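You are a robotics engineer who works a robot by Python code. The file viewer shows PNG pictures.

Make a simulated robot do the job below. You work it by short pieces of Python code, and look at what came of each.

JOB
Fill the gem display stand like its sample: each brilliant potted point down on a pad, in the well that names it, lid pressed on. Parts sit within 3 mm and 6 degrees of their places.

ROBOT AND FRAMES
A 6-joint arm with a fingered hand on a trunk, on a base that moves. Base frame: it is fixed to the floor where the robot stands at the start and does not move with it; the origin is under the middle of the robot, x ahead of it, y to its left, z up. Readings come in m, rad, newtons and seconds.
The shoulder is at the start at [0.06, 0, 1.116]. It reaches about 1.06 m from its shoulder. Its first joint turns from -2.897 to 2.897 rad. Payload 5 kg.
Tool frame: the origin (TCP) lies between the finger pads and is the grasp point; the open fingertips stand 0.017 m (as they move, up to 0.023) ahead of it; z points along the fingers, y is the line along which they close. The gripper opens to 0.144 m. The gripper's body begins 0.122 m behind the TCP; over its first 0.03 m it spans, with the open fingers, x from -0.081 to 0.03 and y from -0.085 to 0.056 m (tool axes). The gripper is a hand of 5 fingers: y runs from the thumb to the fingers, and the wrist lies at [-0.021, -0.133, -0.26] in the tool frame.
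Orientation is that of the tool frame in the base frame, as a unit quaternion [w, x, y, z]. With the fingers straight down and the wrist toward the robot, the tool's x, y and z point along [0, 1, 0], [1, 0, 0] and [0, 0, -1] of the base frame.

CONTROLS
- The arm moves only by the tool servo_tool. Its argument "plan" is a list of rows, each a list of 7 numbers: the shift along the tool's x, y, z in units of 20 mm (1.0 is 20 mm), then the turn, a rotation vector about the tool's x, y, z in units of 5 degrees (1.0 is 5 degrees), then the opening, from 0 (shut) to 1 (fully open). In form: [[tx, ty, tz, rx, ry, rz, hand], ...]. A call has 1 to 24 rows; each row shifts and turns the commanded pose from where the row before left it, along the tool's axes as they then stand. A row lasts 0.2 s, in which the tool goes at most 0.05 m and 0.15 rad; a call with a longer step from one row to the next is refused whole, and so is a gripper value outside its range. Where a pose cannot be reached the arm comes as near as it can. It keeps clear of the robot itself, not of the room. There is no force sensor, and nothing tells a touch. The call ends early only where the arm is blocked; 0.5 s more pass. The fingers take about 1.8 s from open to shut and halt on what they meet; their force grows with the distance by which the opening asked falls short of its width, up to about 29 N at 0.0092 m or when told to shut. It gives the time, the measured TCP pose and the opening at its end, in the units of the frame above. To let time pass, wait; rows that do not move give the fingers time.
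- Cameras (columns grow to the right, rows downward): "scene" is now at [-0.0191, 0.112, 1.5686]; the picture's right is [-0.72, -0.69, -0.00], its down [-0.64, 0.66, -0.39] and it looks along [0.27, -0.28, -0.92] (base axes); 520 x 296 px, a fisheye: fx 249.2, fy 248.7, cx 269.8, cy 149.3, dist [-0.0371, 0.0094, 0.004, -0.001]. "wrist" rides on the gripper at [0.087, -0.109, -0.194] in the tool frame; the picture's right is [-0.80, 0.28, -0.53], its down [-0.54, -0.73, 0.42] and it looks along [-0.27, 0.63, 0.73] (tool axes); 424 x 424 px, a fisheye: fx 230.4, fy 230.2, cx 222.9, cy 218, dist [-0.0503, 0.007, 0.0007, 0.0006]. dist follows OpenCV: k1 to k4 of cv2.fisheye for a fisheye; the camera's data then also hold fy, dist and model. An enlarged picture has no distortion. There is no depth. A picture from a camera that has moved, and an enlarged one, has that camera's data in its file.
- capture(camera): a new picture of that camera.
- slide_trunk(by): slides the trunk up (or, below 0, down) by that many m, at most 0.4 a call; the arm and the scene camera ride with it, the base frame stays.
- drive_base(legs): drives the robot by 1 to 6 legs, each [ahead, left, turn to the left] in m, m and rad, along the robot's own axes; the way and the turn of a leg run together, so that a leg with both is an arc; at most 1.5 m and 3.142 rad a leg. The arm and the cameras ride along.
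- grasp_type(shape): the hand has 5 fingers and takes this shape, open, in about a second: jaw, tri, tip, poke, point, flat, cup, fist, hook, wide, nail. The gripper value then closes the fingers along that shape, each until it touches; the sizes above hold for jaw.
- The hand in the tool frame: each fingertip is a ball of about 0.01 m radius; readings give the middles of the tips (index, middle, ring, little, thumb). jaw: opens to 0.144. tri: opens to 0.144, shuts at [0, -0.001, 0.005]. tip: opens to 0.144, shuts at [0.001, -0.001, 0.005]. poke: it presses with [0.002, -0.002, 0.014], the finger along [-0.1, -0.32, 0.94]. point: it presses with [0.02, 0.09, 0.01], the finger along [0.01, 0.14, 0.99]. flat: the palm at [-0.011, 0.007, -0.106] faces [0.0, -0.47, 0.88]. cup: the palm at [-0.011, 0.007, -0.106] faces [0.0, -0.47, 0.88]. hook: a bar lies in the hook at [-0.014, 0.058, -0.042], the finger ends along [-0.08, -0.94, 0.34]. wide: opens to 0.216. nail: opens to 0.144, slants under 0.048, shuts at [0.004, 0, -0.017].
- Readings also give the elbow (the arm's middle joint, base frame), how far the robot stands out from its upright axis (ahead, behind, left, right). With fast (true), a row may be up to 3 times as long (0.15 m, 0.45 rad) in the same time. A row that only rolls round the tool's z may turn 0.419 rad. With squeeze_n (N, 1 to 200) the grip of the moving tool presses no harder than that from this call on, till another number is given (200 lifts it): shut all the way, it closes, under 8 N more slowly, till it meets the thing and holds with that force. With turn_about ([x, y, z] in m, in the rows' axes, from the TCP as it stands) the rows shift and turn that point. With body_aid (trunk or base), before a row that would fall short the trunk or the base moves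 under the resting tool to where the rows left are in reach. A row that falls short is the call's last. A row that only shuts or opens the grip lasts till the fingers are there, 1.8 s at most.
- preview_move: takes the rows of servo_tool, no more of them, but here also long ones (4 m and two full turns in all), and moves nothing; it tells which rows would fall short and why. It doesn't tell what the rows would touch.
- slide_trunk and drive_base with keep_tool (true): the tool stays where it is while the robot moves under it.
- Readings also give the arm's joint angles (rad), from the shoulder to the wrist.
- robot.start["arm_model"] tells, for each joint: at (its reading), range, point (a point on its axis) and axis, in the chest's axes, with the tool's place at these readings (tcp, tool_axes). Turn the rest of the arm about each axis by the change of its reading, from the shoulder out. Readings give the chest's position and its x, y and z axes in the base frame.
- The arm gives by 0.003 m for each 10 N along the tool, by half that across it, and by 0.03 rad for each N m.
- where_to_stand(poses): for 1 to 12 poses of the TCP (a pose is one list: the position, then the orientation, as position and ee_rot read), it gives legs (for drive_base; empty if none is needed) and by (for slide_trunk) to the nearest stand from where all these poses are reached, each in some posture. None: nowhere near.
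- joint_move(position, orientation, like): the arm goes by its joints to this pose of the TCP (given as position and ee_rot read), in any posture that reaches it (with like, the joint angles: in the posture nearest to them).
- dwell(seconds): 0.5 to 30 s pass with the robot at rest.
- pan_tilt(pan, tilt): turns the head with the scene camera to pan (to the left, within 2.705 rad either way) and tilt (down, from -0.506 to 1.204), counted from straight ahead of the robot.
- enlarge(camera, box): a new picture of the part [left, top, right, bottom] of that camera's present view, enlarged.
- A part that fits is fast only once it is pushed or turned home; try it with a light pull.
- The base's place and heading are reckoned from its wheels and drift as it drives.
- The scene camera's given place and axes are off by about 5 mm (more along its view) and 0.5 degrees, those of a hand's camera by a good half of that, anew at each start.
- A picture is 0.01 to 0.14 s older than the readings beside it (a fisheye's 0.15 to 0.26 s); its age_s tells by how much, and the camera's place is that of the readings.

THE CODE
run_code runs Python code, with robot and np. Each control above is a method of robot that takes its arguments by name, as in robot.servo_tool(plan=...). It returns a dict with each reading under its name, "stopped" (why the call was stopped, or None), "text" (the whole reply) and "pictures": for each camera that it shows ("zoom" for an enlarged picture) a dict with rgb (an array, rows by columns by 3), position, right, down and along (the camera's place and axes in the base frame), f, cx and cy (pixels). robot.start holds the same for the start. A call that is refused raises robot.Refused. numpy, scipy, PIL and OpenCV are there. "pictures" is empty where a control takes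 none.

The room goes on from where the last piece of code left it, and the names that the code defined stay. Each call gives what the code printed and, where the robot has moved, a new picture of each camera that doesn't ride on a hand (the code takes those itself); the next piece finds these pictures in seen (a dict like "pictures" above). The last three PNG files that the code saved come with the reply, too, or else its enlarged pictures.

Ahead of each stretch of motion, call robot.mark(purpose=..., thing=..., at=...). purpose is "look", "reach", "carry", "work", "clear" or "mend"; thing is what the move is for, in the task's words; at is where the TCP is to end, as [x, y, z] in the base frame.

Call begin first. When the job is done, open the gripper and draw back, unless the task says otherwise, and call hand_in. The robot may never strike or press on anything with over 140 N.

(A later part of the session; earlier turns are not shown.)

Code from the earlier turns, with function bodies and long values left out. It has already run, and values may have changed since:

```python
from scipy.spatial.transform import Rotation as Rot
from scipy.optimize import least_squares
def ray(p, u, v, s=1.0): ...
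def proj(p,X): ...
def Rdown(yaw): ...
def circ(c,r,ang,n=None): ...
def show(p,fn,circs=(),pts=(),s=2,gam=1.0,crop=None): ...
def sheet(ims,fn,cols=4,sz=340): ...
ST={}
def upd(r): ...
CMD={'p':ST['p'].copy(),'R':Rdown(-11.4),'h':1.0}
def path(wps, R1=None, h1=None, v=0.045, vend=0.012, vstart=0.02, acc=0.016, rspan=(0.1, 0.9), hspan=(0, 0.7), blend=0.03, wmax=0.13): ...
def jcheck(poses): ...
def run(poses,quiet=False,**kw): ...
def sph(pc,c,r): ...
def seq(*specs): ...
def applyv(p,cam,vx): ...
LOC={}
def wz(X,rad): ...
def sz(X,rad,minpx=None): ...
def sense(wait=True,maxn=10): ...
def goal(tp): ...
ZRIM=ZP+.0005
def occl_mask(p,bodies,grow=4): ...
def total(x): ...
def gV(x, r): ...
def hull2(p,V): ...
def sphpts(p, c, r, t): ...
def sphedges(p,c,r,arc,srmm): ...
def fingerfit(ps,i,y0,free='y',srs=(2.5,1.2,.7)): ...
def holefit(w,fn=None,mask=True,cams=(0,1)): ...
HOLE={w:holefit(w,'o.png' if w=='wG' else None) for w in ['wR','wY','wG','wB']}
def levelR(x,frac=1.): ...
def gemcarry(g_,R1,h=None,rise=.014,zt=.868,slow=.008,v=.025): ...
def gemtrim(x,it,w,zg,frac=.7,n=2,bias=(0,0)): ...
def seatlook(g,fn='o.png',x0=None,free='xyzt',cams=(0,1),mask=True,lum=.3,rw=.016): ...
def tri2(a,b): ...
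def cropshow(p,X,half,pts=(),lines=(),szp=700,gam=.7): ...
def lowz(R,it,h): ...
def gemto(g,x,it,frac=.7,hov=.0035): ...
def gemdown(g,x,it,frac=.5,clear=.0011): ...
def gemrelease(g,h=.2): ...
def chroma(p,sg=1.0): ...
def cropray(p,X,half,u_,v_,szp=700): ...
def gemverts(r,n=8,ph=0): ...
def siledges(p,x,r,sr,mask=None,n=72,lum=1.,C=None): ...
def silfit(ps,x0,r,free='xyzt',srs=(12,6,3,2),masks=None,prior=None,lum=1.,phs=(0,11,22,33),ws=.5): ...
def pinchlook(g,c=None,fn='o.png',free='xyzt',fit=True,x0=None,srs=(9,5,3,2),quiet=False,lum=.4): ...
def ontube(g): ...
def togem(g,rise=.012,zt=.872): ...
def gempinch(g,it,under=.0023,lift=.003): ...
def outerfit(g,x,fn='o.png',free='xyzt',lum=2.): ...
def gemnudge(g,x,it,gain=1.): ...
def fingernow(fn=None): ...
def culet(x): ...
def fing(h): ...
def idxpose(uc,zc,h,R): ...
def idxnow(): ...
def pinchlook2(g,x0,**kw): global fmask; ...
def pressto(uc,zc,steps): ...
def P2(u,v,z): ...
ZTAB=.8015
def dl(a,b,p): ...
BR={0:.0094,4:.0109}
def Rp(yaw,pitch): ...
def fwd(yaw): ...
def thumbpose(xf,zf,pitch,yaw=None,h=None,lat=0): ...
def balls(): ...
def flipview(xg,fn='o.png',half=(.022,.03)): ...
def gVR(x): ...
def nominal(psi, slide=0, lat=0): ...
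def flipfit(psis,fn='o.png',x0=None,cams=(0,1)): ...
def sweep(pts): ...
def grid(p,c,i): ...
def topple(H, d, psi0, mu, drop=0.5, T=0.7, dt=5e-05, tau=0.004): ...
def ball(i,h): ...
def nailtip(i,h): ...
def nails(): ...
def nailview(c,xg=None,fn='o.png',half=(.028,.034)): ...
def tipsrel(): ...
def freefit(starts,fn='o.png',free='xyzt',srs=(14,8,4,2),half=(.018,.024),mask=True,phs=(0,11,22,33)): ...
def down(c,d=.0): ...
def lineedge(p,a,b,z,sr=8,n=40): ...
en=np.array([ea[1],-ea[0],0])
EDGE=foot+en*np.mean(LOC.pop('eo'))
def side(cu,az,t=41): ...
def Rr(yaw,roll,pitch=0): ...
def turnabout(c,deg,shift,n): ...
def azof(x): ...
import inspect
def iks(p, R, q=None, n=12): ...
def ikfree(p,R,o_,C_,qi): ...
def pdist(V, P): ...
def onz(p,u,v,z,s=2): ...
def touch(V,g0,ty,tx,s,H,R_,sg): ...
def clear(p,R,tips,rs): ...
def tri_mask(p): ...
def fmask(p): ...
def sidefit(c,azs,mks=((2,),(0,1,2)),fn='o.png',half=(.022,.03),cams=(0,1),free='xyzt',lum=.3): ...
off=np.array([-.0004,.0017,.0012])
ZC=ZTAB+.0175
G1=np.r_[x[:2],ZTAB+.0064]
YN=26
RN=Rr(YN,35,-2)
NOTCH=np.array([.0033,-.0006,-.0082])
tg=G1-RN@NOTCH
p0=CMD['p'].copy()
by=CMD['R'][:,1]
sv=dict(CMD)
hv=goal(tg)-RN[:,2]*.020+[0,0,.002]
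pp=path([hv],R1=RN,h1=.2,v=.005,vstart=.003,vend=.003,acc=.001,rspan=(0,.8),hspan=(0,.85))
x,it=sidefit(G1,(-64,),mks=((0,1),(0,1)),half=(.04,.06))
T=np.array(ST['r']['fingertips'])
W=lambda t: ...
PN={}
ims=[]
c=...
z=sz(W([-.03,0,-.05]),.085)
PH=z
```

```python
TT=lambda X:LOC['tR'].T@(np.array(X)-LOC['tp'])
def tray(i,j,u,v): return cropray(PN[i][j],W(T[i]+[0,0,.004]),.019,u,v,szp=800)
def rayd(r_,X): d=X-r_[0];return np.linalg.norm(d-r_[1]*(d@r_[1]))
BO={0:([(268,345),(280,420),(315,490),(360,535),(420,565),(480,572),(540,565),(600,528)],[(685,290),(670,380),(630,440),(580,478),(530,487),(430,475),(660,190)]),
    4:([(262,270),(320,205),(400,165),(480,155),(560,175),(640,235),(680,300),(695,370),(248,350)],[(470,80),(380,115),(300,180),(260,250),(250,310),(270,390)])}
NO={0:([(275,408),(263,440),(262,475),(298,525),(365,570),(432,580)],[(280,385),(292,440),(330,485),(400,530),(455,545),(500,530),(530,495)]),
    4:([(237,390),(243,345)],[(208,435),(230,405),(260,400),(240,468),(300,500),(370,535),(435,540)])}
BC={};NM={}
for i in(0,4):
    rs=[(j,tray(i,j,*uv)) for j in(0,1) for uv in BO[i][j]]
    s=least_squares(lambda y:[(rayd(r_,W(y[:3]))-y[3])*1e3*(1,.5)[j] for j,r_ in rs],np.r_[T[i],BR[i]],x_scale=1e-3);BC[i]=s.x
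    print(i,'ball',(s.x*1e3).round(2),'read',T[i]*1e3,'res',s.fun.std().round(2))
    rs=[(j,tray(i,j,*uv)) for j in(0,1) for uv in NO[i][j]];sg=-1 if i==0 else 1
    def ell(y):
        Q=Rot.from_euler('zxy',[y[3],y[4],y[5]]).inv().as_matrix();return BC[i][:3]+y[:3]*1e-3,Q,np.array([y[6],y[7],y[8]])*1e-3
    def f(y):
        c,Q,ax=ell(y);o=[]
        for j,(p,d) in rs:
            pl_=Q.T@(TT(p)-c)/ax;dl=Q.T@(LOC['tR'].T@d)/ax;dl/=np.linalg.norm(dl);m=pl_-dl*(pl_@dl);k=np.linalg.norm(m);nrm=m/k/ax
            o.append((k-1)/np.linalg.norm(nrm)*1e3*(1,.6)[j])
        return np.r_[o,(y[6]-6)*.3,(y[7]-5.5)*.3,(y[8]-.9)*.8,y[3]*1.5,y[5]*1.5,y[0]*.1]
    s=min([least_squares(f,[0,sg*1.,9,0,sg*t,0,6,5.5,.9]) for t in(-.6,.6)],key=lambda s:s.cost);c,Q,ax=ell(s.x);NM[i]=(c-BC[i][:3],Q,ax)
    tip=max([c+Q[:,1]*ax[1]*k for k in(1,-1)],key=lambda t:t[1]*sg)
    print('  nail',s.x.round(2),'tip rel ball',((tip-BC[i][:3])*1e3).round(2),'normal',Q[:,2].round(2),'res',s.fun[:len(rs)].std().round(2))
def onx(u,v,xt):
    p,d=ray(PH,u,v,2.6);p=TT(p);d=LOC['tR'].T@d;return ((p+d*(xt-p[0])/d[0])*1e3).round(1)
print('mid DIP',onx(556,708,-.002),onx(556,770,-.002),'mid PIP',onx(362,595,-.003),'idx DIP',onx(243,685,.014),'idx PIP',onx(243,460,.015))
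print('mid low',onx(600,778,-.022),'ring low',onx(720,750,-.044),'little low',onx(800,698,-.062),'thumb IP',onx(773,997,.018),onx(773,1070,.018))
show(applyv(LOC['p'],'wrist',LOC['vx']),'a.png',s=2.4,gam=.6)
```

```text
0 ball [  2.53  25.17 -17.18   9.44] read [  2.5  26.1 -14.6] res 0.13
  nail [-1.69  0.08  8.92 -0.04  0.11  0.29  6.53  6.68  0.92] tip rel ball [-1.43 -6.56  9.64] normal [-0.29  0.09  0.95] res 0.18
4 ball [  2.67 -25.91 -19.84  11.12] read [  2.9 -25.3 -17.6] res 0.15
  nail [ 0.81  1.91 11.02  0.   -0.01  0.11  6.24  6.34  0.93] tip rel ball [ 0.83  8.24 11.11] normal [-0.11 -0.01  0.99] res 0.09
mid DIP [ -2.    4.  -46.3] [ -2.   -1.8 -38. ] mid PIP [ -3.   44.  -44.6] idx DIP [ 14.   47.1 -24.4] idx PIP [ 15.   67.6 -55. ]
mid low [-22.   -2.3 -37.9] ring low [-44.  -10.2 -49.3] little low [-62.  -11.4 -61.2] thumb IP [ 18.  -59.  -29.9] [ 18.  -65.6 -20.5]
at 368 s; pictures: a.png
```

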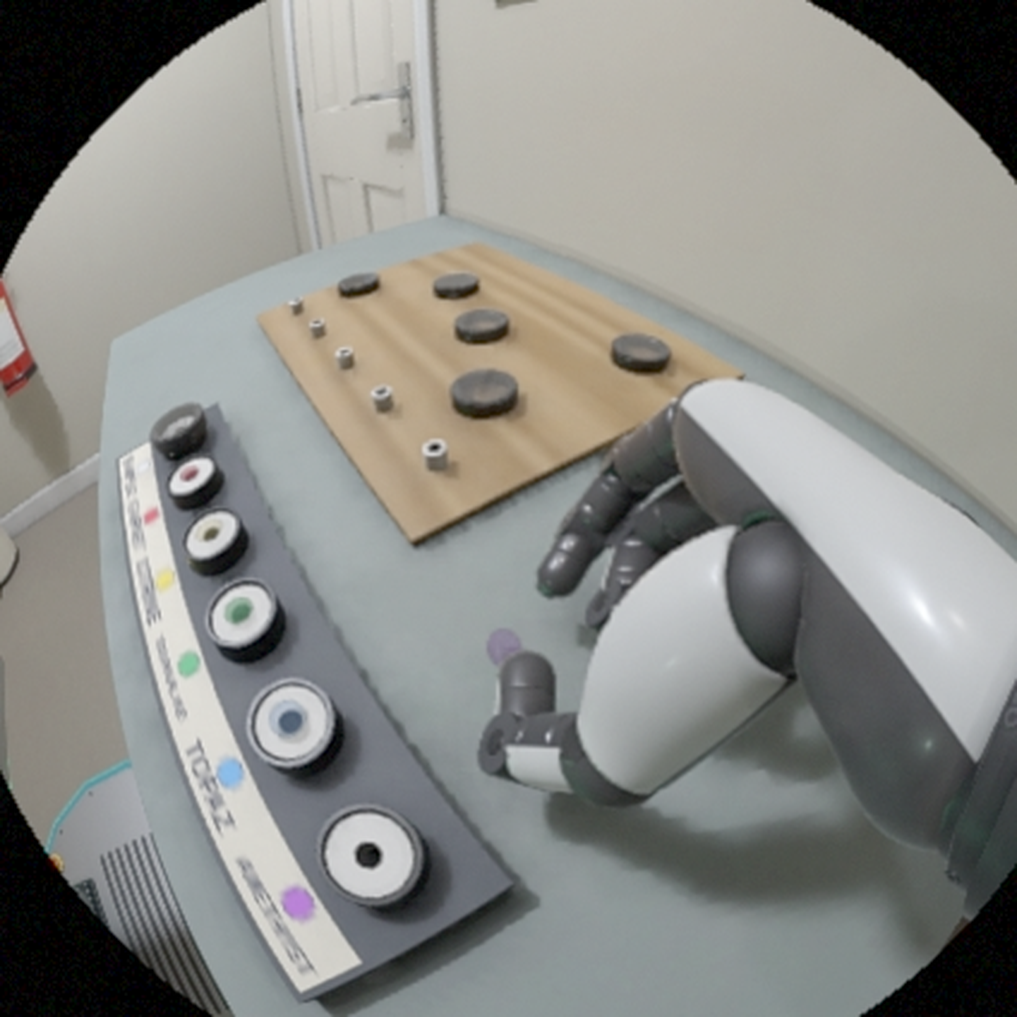

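```python
XS=x.copy();G1=np.r_[x[:2],ZTAB+.0063];YN=15.5;RN=Rr(YN,36,0)@Rot.from_euler('x',-3,degrees=True).as_matrix();NOTCH=np.array([.0025,0.,-.0104])
def hand(h,tp=None,tR=None):
    tp=LOC['tp'] if tp is None else tp;tR=LOC['tR'] if tR is None else tR;o={}
    for i,sg in((0,1),(4,-1)):
        b=BC[i][:3]+[0,sg*.072*(h-.2),0]+DB[i];c,Q,ax=NM[i];a=np.linspace(0,2*np.pi,36)
        rim=b+c+np.c_[np.cos(a)*ax[0],np.sin(a)*ax[1],0*a]@Q.T
        o[i]=(tp+tR@b,tp+rim@tR.T)
    return o
DB={0:np.zeros(3),4:np.zeros(3)}
def handrep(xg,h=None,tp=None,tR=None):
    h=CMD['h'] if h is None else h;o=hand(h,tp,tR);V=gV(xg,.0095);n=Rot.from_rotvec([xg[3],xg[4],0]).apply([0,0,1.]);l=np.cross([0,0,1],n);l/=np.linalg.norm(l);u=np.cross(n,l)
    for i in(0,4):
        b,rim=o[i];t=rim[np.argmin(np.abs((rim-xg[:3])@l))]-xg[:3];d=b-xg[:3]
        print(('index','thumb')[i>0],'ball l,u,w',(np.r_[d@l,d@u,d@n]*1e3).round(1),'gap',round((pdist(V,b)[0]-BC[i][3])*1e3,1),'| nail tip',(np.r_[t@l,t@u,t@n]*1e3).round(1),'gap',round(min(pdist(V,q)[0] for q in rim)*1e3,1),'rim above table',round((rim[:,2].min()-ZTAB)*1e3-.3,1))
tg=G1-RN@NOTCH;XG=XS.copy();XG[:3]=G1
handrep(XG,.13,tg,RN);handrep(XG,.07,tg,RN)
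off=LOC['tp']-CMD['p'];g_=tg-off-RN[:,2]*.003+[0,0,.0005]
pp=path([g_-RN[:,2]*.011,g_],R1=RN,h1=.14,v=.004,vstart=.003,vend=.0015,acc=.001,rspan=(0,.5),hspan=(0,.5),blend=.005);jcheck(pp);print(len(pp))
print([round(min(pdist(gV(XG,.0095),q)[0] for i in(0,4) for q in hand(h,p+off,R)[i][1][::2])*1e3,1) for p,R,h in pp])
```

```text
index ball l,u,w [19.8  0.8  7.7] gap 3.6 | nail tip [13.7 -1.8 -2. ] gap 4.8 rim above table 1.8
thumb ball l,u,w [-21.3   0.7   8.4] gap 3.5 | nail tip [-12.5   0.4  -2.3] gap 3.7 rim above table 1.4
index ball l,u,w [15.5  0.8  7.5] gap 0.3 | nail tip [ 9.4 -1.8 -2.2] gap 1.7 rim above table 1.7
thumb ball l,u,w [-17.    0.8   8.6] gap 0.5 | nail tip [-8.2  0.5 -2.1] gap 0.6 rim above table 1.6
ik err 0.0 min|J6| 1.51 max step 0.08 end [ 0.61  0.65  0.    1.56  0.51  1.51 -1.75]
7
[np.float64(20.7), np.float64(16.6), np.float64(12.5), np.float64(9.4), np.float64(6.6), np.float64(5.0), np.float64(4.3)]
at 368 s; pictures: none, as the robot has not moved
```

```python
robot.mark(purpose='mend',thing='amethyst',at=tg.tolist())
run(pp);sense();print(ST['r']['fingertips'])
def handview(xg,fn='o.png',half=(.026,.03)):
    c=xg[:3];ps=[wz(c,.032),sz(c,.03,minpx=24)];LOC['ps']=ps;o=hand(CMD['h']);V=gV(xg,.0095)
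    sheet([cropshow(p,c+[0,0,.006*j],half[j],szp=900,gam=.6,pts=[sph(p,o[i][0],BC[i][3]) for i in(0,4)]+[proj(p,o[i][1]) for i in(0,4)],lines=[np.vstack([hull2(p,V)[0]]*2)]) for j,p in enumerate(ps)],fn,2,900)
x,it=sidefit(G1,(-75,),mks=((0,1),(0,1)),fn=None)
handrep(x);handview(x)
```

```text
t 369.5 pos [ 0.6676 -0.6224  0.7995] err mm [1.3 2.4 1.4] rot err deg [0.08 0.32 0.36] w 0.0192 J [0.607, 0.644, 0.0, 1.562, 0.508, 1.517, -1.747] chest z 0.9458
  tips [[0.0043, 0.0208, -0.0158], [-0.0119, -0.0061, -0.0673], [-0.0347, -0.0097, -0.0782], [-0.0524, -0.012, -0.0878], [0.0027, -0.0224, -0.0172]]
scene lm {'dR': 0.07, 'dY': 0.02, 'dG': 0.01, 'dB': 0.2, 'dP': 0.15, 'lid1': 0.1, 'lid2': 0.07, 'lid3': 0.09, 'lid4': 0.08}
true-read mm [-0.96  0.98  0.63] true-cmd mm [0.46 3.31 2.  ] rot true-cmd [0.03 0.24 0.1 ] true [ 0.66674 -0.62152  0.80013]
[[0.0043, 0.0208, -0.0158], [-0.0119, -0.0061, -0.0673], [-0.0347, -0.0097, -0.0782], [-0.0524, -0.012, -0.0878], [0.0027, -0.0224, -0.0172]]
  start -75 -> -75 0.091 [69, 93]
at [ 0.6666 -0.624   0.8074] AZ -74.5 tilt 40.6 in tool [ 2.39 -0.44 -7.31] lowest -0.5 m 0.091
index ball l,u,w [20.8  1.  10.8] gap 6.4 | nail tip [14.7 -1.5  1.1] gap 5.4 rim above table 4.0
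thumb ball l,u,w [-21.7   1.2  11.4] gap 5.8 | nail tip [-13.    0.9   0.8] gap 3.7 rim above table 3.7
at 370 s; pictures: scene, o.png
```

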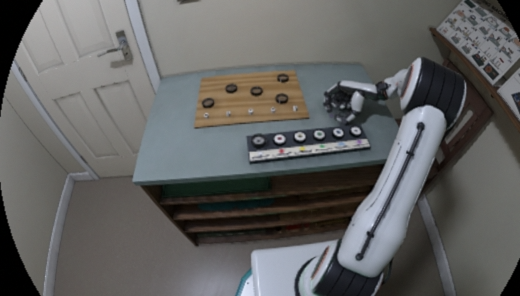

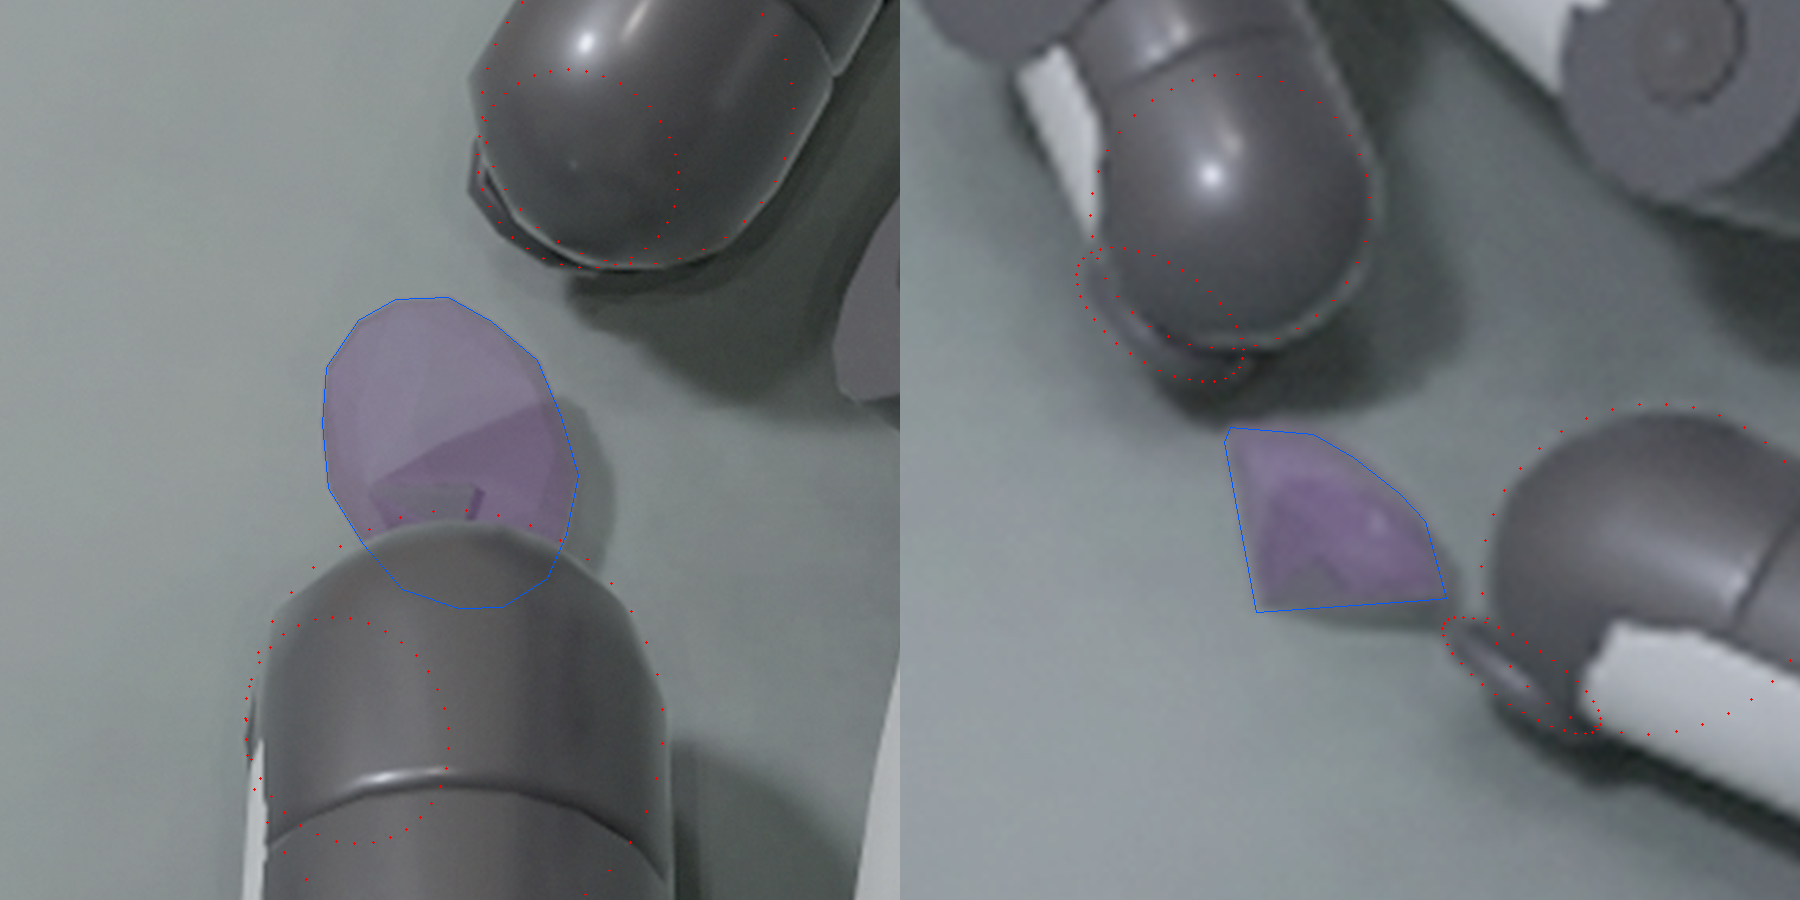

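```python
DB={0:np.array([.0003,-.0003,0]),4:np.array([0,-.0007,0])}
g_=CMD['p']+RN@np.array([-.0001,.0006,.0034])
p0=CMD['p'].copy();run([(p0+(g_-p0)*s,RN,h) for s,h in((.45,.14),(.8,.14),(1,.105))],squeeze_n=3);sense();print(ST['r']['fingertips'])
x,it=sidefit(G1,(-75,),mks=((0,1),(0,1)),fn=None)
handrep(x);handview(x)
```

```text
t 371.3 pos [ 0.6665 -0.6217  0.7965] err mm [-0.   1.1  1.2] rot err deg [0.08 0.32 0.36] w 0.0159 J [0.604, 0.648, 0.0, 1.566, 0.511, 1.51, -1.747] chest z 0.9458
  tips [[0.0042, 0.0173, -0.0158], [-0.0121, -0.0049, -0.0701], [-0.0351, -0.0094, -0.0809], [-0.0522, -0.0105, -0.0903], [0.0043, -0.018, -0.0177]]
scene lm {'dR': 0.07, 'dY': 0.02, 'dG': 0.01, 'dB': 0.2, 'dP': 0.15, 'lid1': 0.09, 'lid2': 0.06, 'lid3': 0.08, 'lid4': 0.09}
true-read mm [0.88 1.76 1.26] true-cmd mm [0.86 2.85 2.51] rot true-cmd [0.02 0.28 0.12] true [ 0.66738 -0.61994  0.79786]
[[0.0041, 0.0177, -0.0155], [-0.0134, -0.0057, -0.0674], [-0.0349, -0.0099, -0.079], [-0.0526, -0.0114, -0.0873], [0.0022, -0.0193, -0.019]]
  start -75 -> -74 0.081 [59, 78]
at [ 0.6668 -0.624   0.807 ] AZ -74.1 tilt 41.5 in tool [ 2.38 -1.24 -9.66] lowest -0.96 m 0.081
index ball l,u,w [18.9  1.1  8.4] gap 3.4 | nail tip [12.8 -1.5 -1.3] gap 3.6 rim above table 1.8
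thumb ball l,u,w [-19.    1.3   9.1] gap 2.3 | nail tip [-10.2   0.8  -1.5] gap 1.4 rim above table 1.5
at 372 s; pictures: scene, o.png
```

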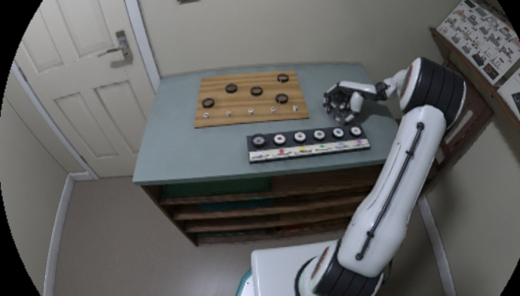

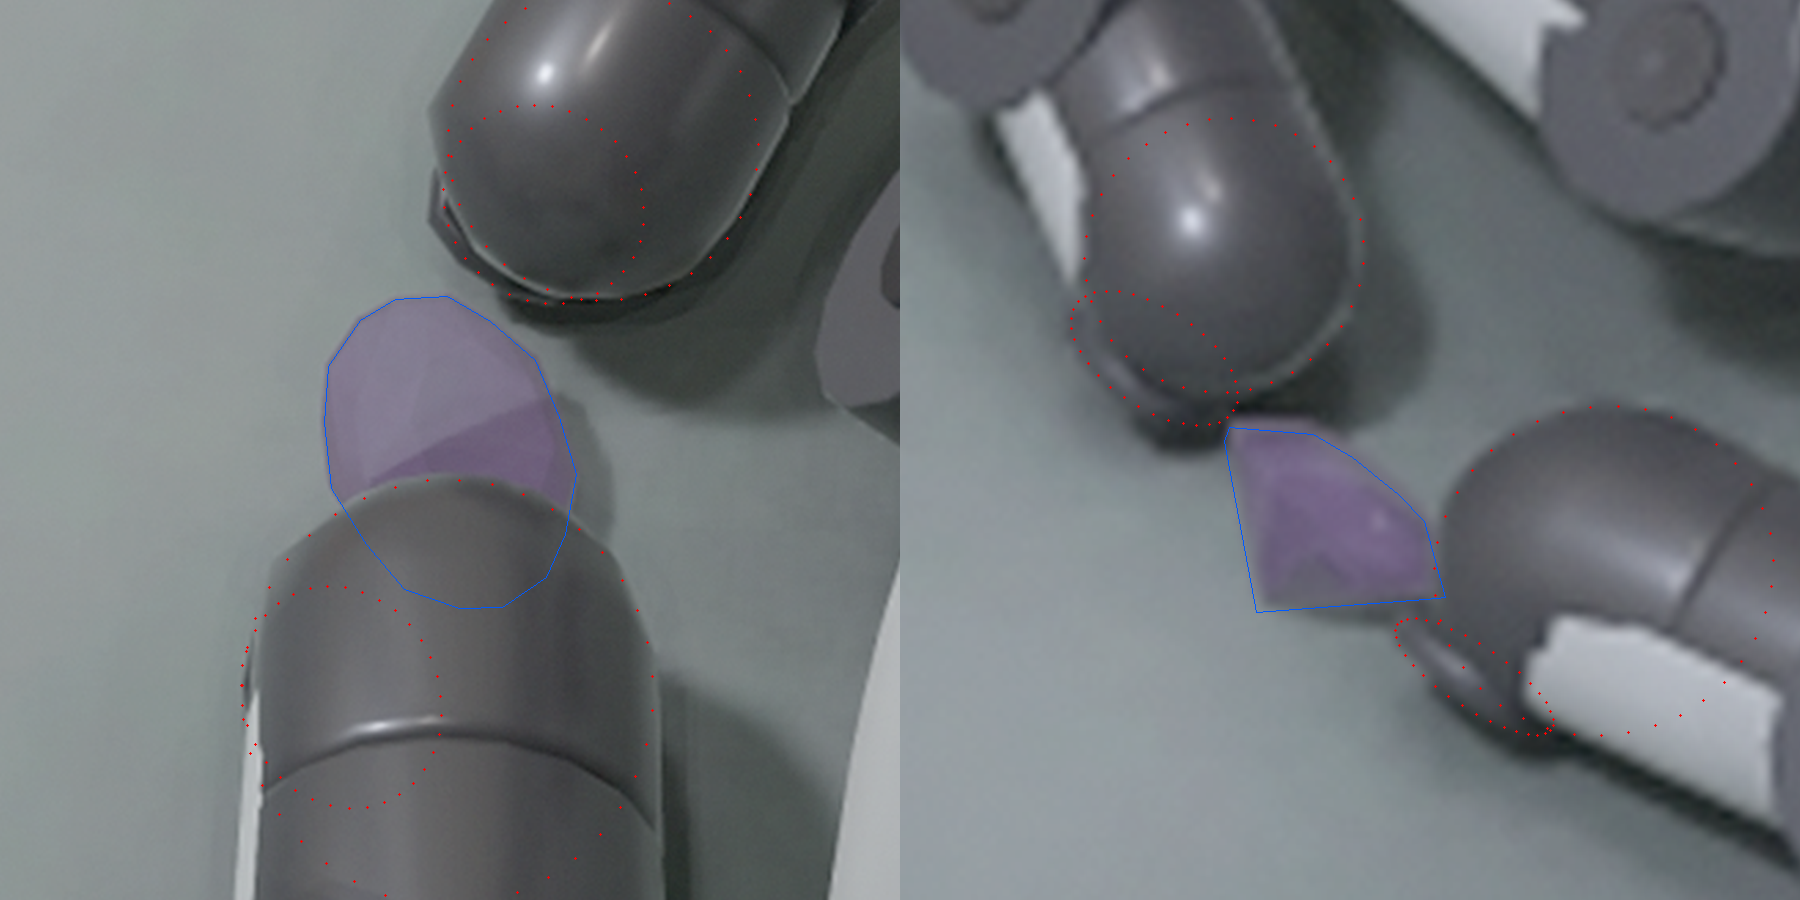

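```python
DB={0:np.array([.0008,-.0003,0]),4:np.array([0,-.0005,0])}
g_=CMD['p']+RN@np.array([-.0005,-.0004,.0008])
run([(g_,RN,CMD['h'])]);sense();print(ST['r']['fingertips'])
x,it=sidefit(G1,(-75,),mks=((0,1),(0,1)),fn=None)
handrep(x);x2=XS.copy();handrep(x2);handview(x)
```

```text
t 372.4 pos [ 0.6675 -0.6214  0.7959] err mm [1.3 1.4 1.5] rot err deg [-0.01  0.26  0.25] w 0.0151 J [0.606, 0.646, 0.0, 1.567, 0.513, 1.508, -1.749] chest z 0.9459
  tips [[0.0041, 0.0177, -0.0155], [-0.0134, -0.0057, -0.0674], [-0.0349, -0.0099, -0.079], [-0.0526, -0.0114, -0.0873], [0.0022, -0.0193, -0.019]]
scene lm {'dR': 0.07, 'dY': 0.01, 'dG': 0.02, 'dB': 0.2, 'dP': 0.15, 'lid1': 0.09, 'lid2': 0.08, 'lid3': 0.08, 'lid4': 0.07}
true-read mm [-0.87  1.71  0.82] true-cmd mm [0.27 2.72 2.63] rot true-cmd [-0.03  0.29  0.13] true [ 0.66643 -0.62009  0.79702]
[[0.0041, 0.0177, -0.0155], [-0.0134, -0.0057, -0.0674], [-0.0349, -0.0099, -0.079], [-0.0526, -0.0114, -0.0873], [0.0023, -0.0178, -0.0182]]
  start -75 -> -76 0.083 [52, 67]
at [ 0.6667 -0.6239  0.8072] AZ -76.2 tilt 40.6 in tool [  3.02  -0.3  -10.48] lowest -0.68 m 0.083
index ball l,u,w [18.1  1.3  7.2] gap 2.0 | nail tip [11.9 -1.3 -2.4] gap 3.5 rim above table 1.2
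thumb ball l,u,w [-19.5  -0.1   8.8] gap 2.4 | nail tip [-11.   -0.2  -2. ] gap 2.3 rim above table 0.7
index ball l,u,w [18.2  0.8  7. ] gap 1.9 | nail tip [12.  -1.8 -2.6] gap 3.8 rim above table 1.2
thumb ball l,u,w [-19.5   0.    8.2] gap 1.9 | nail tip [-10.8  -0.3  -2.6] gap 2.6 rim above table 0.7
at 373 s; pictures: scene, o.png
```

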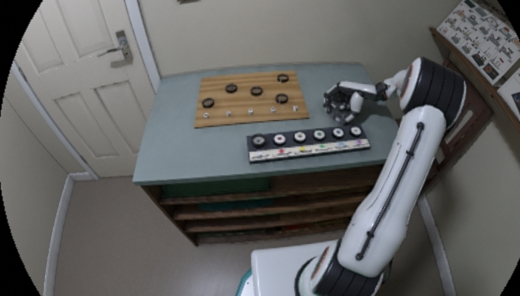

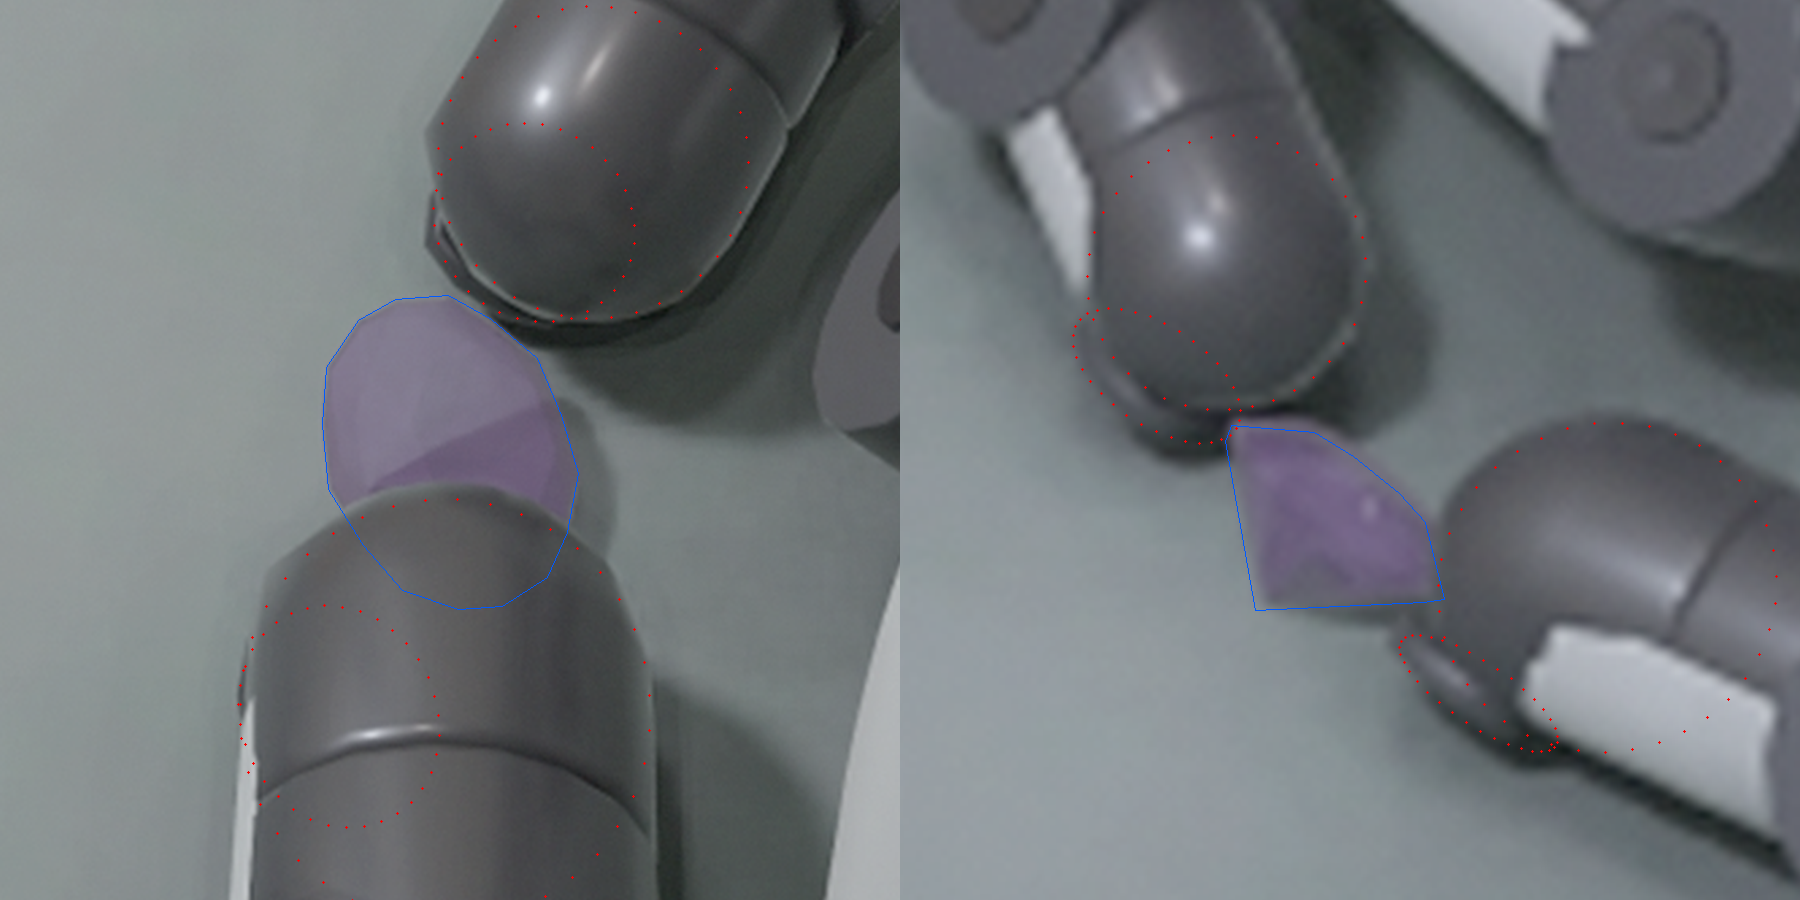

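```python
robot.mark(purpose='mend',thing='amethyst',at=LOC['tp'].tolist())
run([(CMD['p'].copy(),RN,h) for h in(.08,.055,0.)],squeeze_n=3);sense();print(ST['r']['fingertips'],ST['r']['gripper_width'])
T=np.array(ST['r']['fingertips']);hh=(T[0,1]-T[4,1]-.0223)/.144
DB={0:np.array([.001,-.0003,0]),4:np.array([0,0,0])}
x,it=sidefit(G1,(-75,),mks=((0,1),(0,1)),fn=None)
sv=CMD['h'];CMD['h']=hh;handrep(x);handview(x,half=(.022,.025));CMD['h']=sv
```

```text
t 374.2 pos [ 0.6673 -0.6216  0.7957] err mm [1.1 1.2 1.3] rot err deg [0.01 0.23 0.34] w 0.0111 J [0.606, 0.648, 0.0, 1.567, 0.513, 1.51, -1.749] chest z 0.9459
  tips [[0.0038, 0.0154, -0.016], [-0.0117, -0.0053, -0.0757], [-0.0343, -0.0086, -0.086], [-0.0509, -0.0101, -0.0934], [0.0049, -0.0162, -0.0176]]
scene lm {'dR': 0.07, 'dY': 0.02, 'dG': 0.02, 'dB': 0.21, 'dP': 0.14, 'lid1': 0.08, 'lid2': 0.07, 'lid3': 0.09, 'lid4': 0.08}
true-read mm [-0.68  1.72  1.12] true-cmd mm [0.25 2.94 2.63] rot true-cmd [0.01 0.27 0.1 ] true [ 0.66642 -0.61988  0.79702]
[[0.0038, 0.0154, -0.016], [-0.0117, -0.0053, -0.0757], [-0.0355, -0.0076, -0.0866], [-0.0511, -0.0098, -0.0953], [0.0032, -0.0163, -0.0187]] 0.0099
  start -75 -> -72 0.048 [36, 54]
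at [ 0.6666 -0.6228  0.807 ] AZ -72.2 tilt 41.9 in tool [ 3.55 -0.18 -9.81] lowest -1.0 m 0.048
index ball l,u,w [14.8  0.3  8.5] gap 0.6 | nail tip [ 8.9 -2.2 -1.3] gap 0.8 rim above table 1.2
thumb ball l,u,w [-16.7   0.6   8.9] gap 0.5 | nail tip [-7.7 -0.2 -1.6] gap 0.0 rim above table 0.8
at 375 s; pictures: scene, o.png
```

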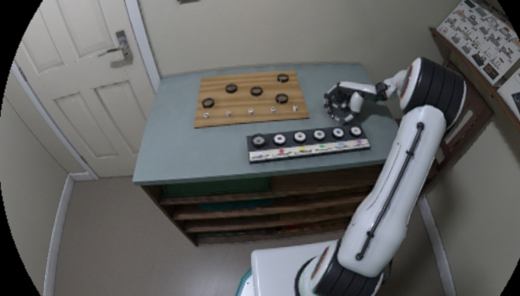

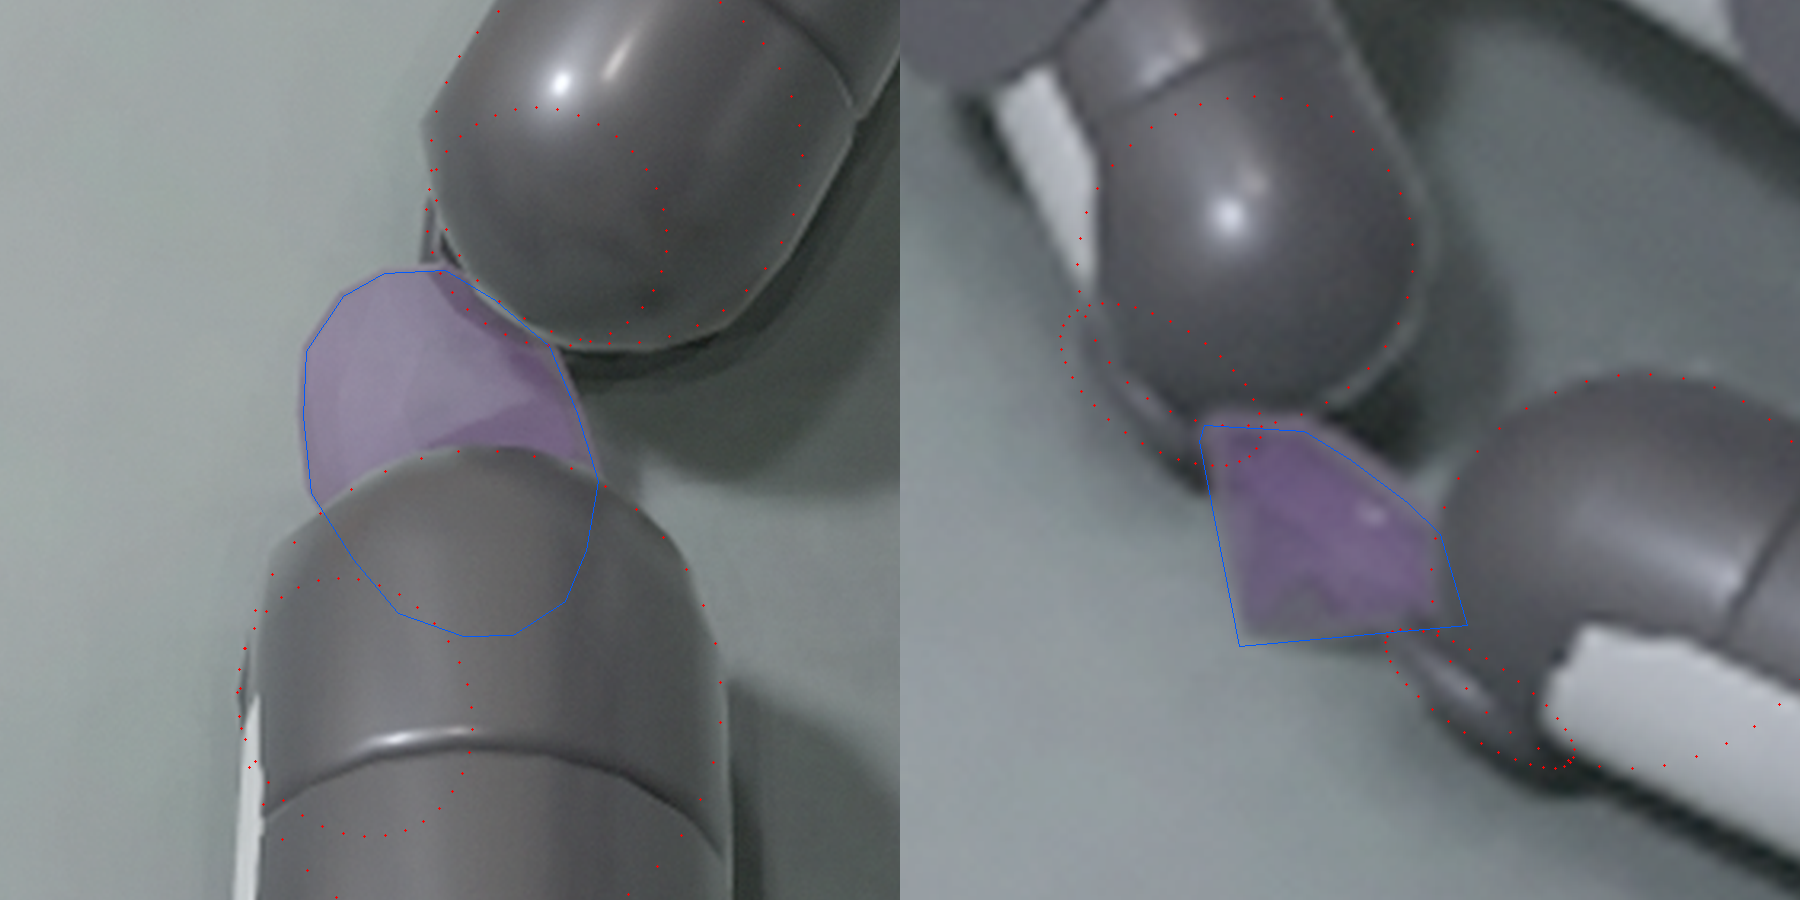

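```python
IT=np.array([.00355,-.0002,-.0103]);NT=LOC['tR'].T@Rot.from_rotvec([x[3],x[4],0]).apply([0,0,1.]);print('axis in tool',NT.round(3))
def heldgem(ph=0):
    n=LOC['tR']@NT;ax=np.cross([0,0,1.],n);ax=ax/max(np.linalg.norm(ax),1e-9)*np.arccos(n[2]);return np.r_[LOC['tp']+LOC['tR']@IT,ax[:2],ph,.0095]
def about(cg,R1,n,prof=None):
    # move the held gem's centre along cg (list of offsets) while turning to R1
    R0=CMD['R'];c0=CMD['p']+R0@IT;rv=Rot.from_matrix(R1@R0.T).as_rotvec();out=[]
    for d,s in zip(cg,prof):
        R=Rot.from_rotvec(rv*s).as_matrix()@R0;out.append((c0+d-R@IT,R,CMD['h']))
    return out
def heldlook(fn='o.png',half=(.02,.024),lum=1.):
    global IT,NT
    s=heldgem();c=s[:3];ps=[wz(c,.022),sz(c,.02,minpx=20)];mk=[occl_mask(p,fmask(p),(5,3)[j]) for j,p in enumerate(ps)]
    x,E,m=silfit(ps,s,.0095,free='xyzt',srs=(7,4,2),lum=lum,masks=mk,ws=.8);V=gV(x,.0095)
    it=LOC['tR'].T@(x[:3]-LOC['tp']);nt=LOC['tR'].T@Rot.from_rotvec([x[3],x[4],0]).apply([0,0,1.])
    print('gem',x[:3].round(4),'tilt',np.degrees(x[3:5]).round(1),'in tool',(it*1e3).round(2),nt.round(3),'m',round(m,3),[len(e) for e in E])
    if fn:sheet([cropshow(p,x[:3],half[j],szp=800,gam=.6,pts=[E[j]],lines=[np.vstack([hull2(p,V)[0]]*2)]) for j,p in enumerate(ps)],fn,2,800)
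    return x,it,nt
robot.mark(purpose='carry',thing='amethyst',at=[HOLE['wP'][0],HOLE['wP'][1],.825])
pp=about([np.array([0,0,z_]) for z_ in(.0015,.004,.008,.012)],Rr(YN,30,0)@Rot.from_euler('x',-3,degrees=True).as_matrix(),4,(0,.1,.5,1))
run(pp);sense();print(ST['r']['gripper_width'])
x,it,nt=heldlook()
```

```text
axis in tool [-0.101  0.074 -0.992]
t 375.9 pos [ 0.6676 -0.6213  0.8081] err mm [1.1 2.6 2. ] rot err deg [-0.14  0.1   0.22] w 0.0099 J [0.588, 0.562, 0.0, 1.632, 0.532, 1.41, -1.747] chest z 0.9458
  tips [[0.0038, 0.0154, -0.016], [-0.0117, -0.0053, -0.0757], [-0.0355, -0.0076, -0.0866], [-0.0511, -0.0098, -0.0953], [0.0032, -0.0163, -0.0187]]
scene lm {'dR': 0.07, 'dY': 0.03, 'dG': 0.01, 'dB': 0.2, 'dP': 0.14, 'lid1': 0.09, 'lid2': 0.08, 'lid3': 0.09, 'lid4': 0.1}
true-read mm [-0.42  1.45  0.61] true-cmd mm [0.62 3.53 2.49] rot true-cmd [-0.03  0.13  0.07] true [ 0.66708 -0.62035  0.80861]
0.0099
gem [ 0.6669 -0.6221  0.8199] tilt [31.2  8.1] in tool [  4.2   -0.11 -10.61] [-0.039  0.04  -0.998] m 0.04 [38, 47]
at 376 s; pictures: scene, o.png
```

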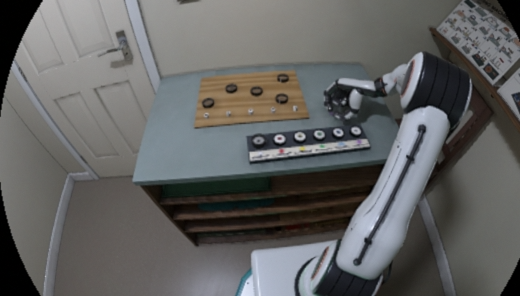

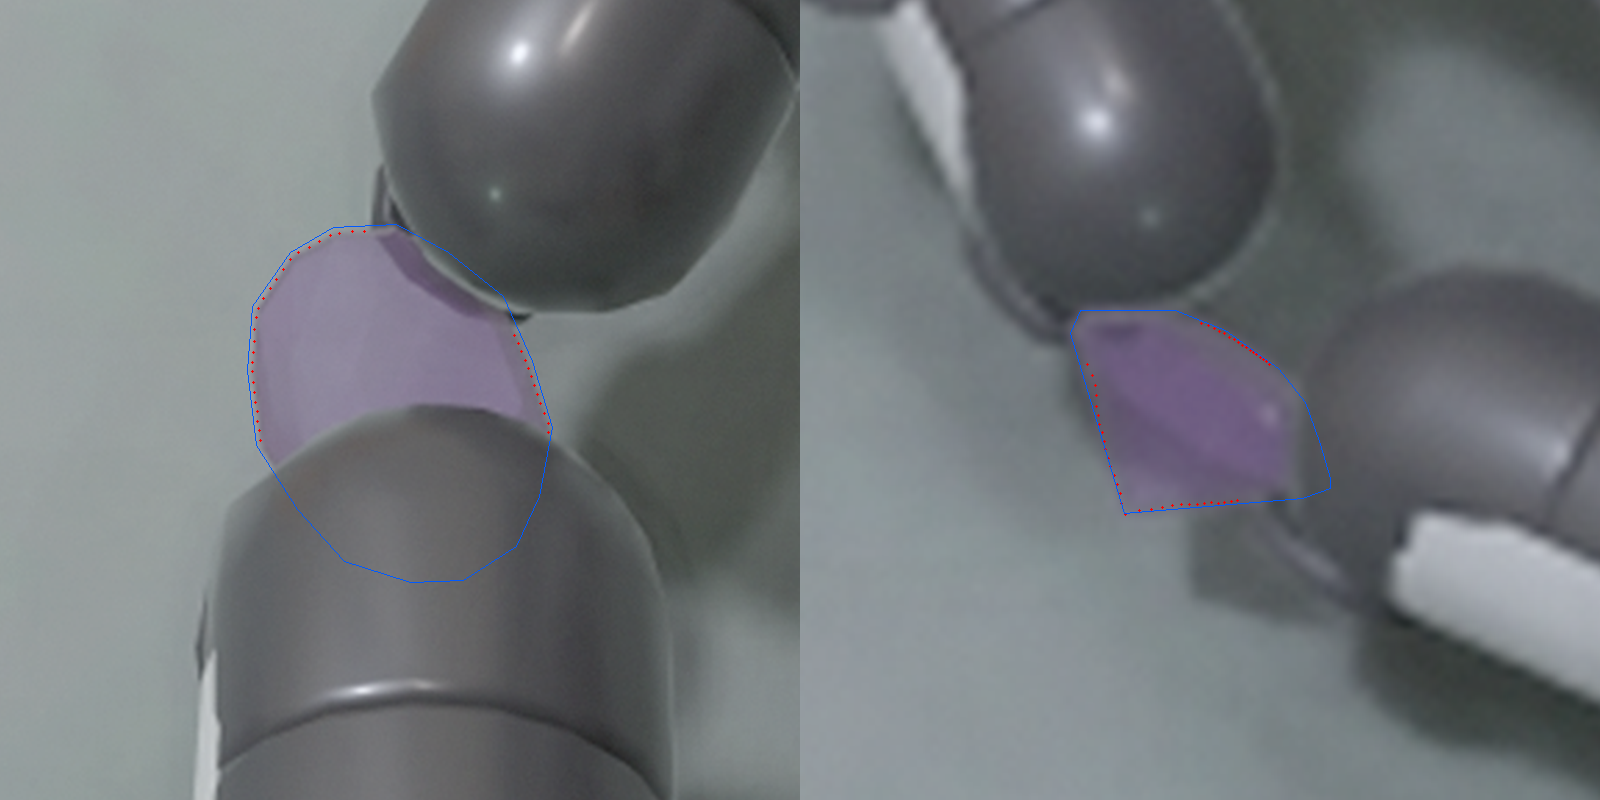

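```python
IT=np.array([.004,-.0001,-.0105]);NT=np.array([-.025,.042,-1.]);NT/=np.linalg.norm(NT)
def levelfor(yaw,nt):
    R=Rdown(yaw);n=R@nt;ax=np.cross(n,[0,0,1.]);return Rot.from_rotvec(ax/np.linalg.norm(ax)*np.arccos(n[2])).as_matrix()@R
RW=levelfor(35,NT);H_=HOLE['wP'];ZSEAT=H_[2]+.004
c0=LOC['tp']+LOC['tR']@IT;off=np.array([.0004,.0028,.002])
sv=dict(CMD);CMD['p']=CMD['p']+CMD['R']@IT
cg=np.r_[H_[:2],ZSEAT+.006]-off;c0=CMD['p'].copy()
pp=seq(([np.r_[c0[:2],.853],np.r_[cg[:2],.853],cg+[0,0,.005]],dict(R1=RW,v=.012,vstart=.006,vend=.004,acc=.002,blend=.018,rspan=(0,.6))),([cg],dict(v=.003,vstart=.003,vend=.002)))
CMD.update(sv);pp=[(p-R@IT,R,h) for p,R,h in pp];jcheck(pp);print(len(pp))
# lowest clearance of knuckles and nail over anything of pot height near the stand
K=np.array([[.018,-.049,-.0185],[-.005,-.049,-.0185],[.003,-.02,-.0075],[-.025,.004,-.036],[-.048,.038,-.044],[-.068,.025,-.056],[.004,0,-.002]])
for p,R,h in pp[:9]:
    X=p+off+K@R.T;near=((X-EDGE)@en<.004);print((p+off+R@IT).round(3),round((X[near,2].min()-ZRIM)*1e3,1) if near.any() else '-')
```

```text
ik err 0.0 min|J6| 1.23 max step 0.08 end [ 0.7   0.21  0.    1.96  0.46  1.25 -2.31]
18
[ 0.667 -0.623  0.825] -
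[ 0.667 -0.623  0.833] -
[ 0.666 -0.623  0.843] -
[ 0.66  -0.625  0.853] -
[ 0.649 -0.629  0.855] 30.3
[ 0.638 -0.633  0.855] 26.0
[ 0.626 -0.637  0.855] 27.1
[ 0.615 -0.641  0.855] 18.8
[ 0.604 -0.645  0.855] 18.9
at 376 s; pictures: none, as the robot has not moved
```

```python
run(pp);sense();print(ST['r']['gripper_width'])
x,it,nt=heldlook(half=(.024,.028));print('rel seat',((x[:3]-np.r_[H_[:2],ZSEAT])*1e3).round(2))
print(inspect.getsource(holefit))
```

```text
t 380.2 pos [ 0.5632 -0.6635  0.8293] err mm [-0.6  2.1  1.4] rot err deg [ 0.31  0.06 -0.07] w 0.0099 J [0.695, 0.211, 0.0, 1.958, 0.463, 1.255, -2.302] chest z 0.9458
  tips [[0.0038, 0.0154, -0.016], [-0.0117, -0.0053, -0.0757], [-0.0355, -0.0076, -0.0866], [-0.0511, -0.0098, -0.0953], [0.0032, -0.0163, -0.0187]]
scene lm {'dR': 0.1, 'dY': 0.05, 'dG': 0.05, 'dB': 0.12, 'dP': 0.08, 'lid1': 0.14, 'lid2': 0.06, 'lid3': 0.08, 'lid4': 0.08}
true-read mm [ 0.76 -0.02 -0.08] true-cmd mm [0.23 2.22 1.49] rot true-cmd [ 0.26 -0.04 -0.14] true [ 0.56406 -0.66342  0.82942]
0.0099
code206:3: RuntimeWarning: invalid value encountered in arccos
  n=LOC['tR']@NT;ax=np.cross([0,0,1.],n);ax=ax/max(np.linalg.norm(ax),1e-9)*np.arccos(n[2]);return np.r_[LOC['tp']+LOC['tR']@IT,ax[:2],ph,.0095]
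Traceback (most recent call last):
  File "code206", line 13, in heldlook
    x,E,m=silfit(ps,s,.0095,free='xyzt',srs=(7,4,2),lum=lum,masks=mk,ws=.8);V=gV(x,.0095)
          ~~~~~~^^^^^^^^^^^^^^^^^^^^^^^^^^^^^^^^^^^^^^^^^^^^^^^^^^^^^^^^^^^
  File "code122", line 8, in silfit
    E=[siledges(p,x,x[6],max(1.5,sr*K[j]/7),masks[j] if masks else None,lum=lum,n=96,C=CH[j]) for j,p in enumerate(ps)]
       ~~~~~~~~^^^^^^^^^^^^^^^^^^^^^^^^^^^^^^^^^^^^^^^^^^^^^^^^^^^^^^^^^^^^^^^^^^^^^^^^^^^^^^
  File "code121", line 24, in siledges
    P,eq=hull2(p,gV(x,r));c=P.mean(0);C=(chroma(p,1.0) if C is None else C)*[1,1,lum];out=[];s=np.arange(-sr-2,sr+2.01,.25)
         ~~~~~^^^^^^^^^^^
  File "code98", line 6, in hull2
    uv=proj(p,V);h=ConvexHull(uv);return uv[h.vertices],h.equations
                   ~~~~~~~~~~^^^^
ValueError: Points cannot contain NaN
at 381 s; pictures: scene, 3156_zoom.png, 3157_zoom.png, 3158_zoom.png
```

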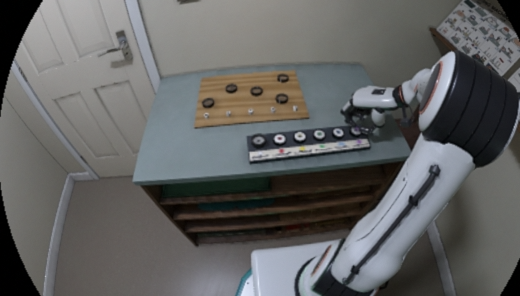

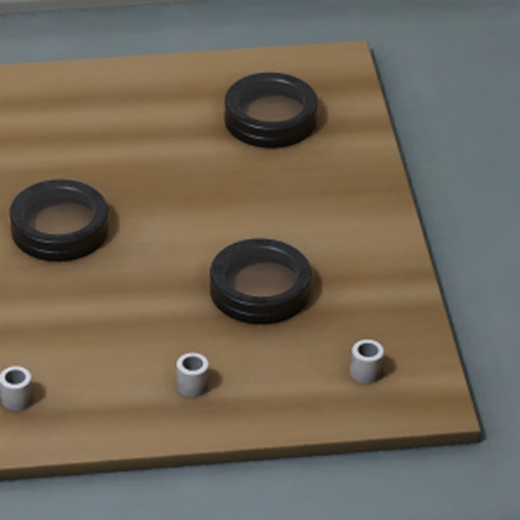

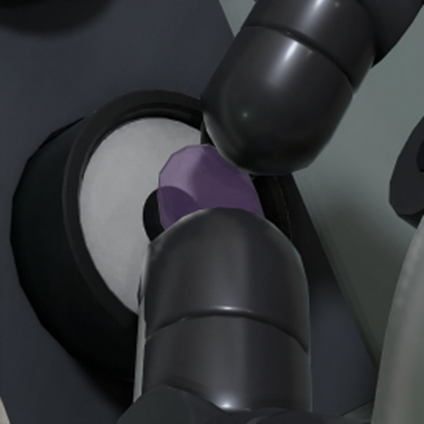

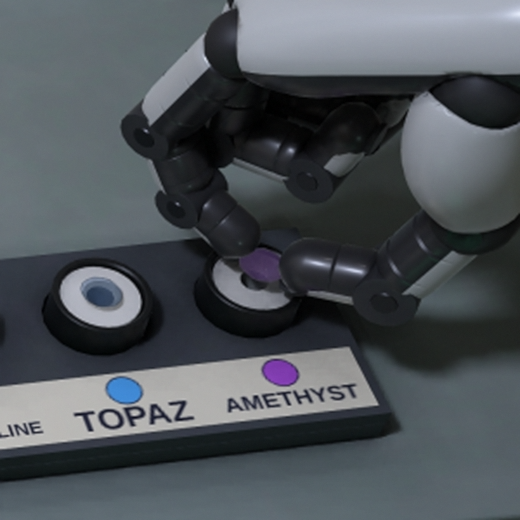

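```python
def heldgem(ph=0):
    n=LOC['tR']@NT;n/=np.linalg.norm(n);ax=np.cross([0,0,1.],n);ax=ax/max(np.linalg.norm(ax),1e-9)*np.arccos(min(1,n[2]));return np.r_[LOC['tp']+LOC['tR']@IT,ax[:2],ph,.0095]
x,it,nt=heldlook(fn=None,lum=.4);print('rel seat',((x[:3]-np.r_[H_[:2],ZSEAT])*1e3).round(2))
def padview(x,fn='o.png',half=(.024,.028),hh=.064):
    c=x[:3]-[0,0,.003];ps=[wz(c,.03),sz(c,.025,minpx=20)];V=gV(x,.0095);o=hand(hh);a=np.linspace(0,2*np.pi,40);LOC['ps']=ps
    sheet([cropshow(p,c,half[j],szp=900,gam=.5,pts=[sph(p,o[i][0],BC[i][3]) for i in(0,4)]+[proj(p,o[i][1]) for i in(0,4)]+[proj(p,circ(H_,.00545,a)),proj(p,circ(np.r_[H_[:2],ZRIM],.017,a))],lines=[np.vstack([hull2(p,V)[0]]*2)]) for j,p in enumerate(ps)],fn,2,900)
    print('nail underside above rim',[round((o[i][1][:,2].min()-.0005-ZRIM)*1e3,1) for i in(0,4)],'ball',[round((o[i][0][2]-BC[i][3]-ZRIM)*1e3,1) for i in(0,4)])
padview(x)
```

```text
gem [ 0.5609 -0.6605  0.84  ] tilt [1.6 2.9] in tool [  3.96  -0.48 -10.67] [-0.073  0.071 -0.995] m 0.036 [37, 53]
rel seat [-0.47 -0.88  5.66]
nail underside above rim [np.float64(3.3), np.float64(3.8)] ball [np.float64(5.4), np.float64(5.0)]
at 381 s; pictures: o.png
```

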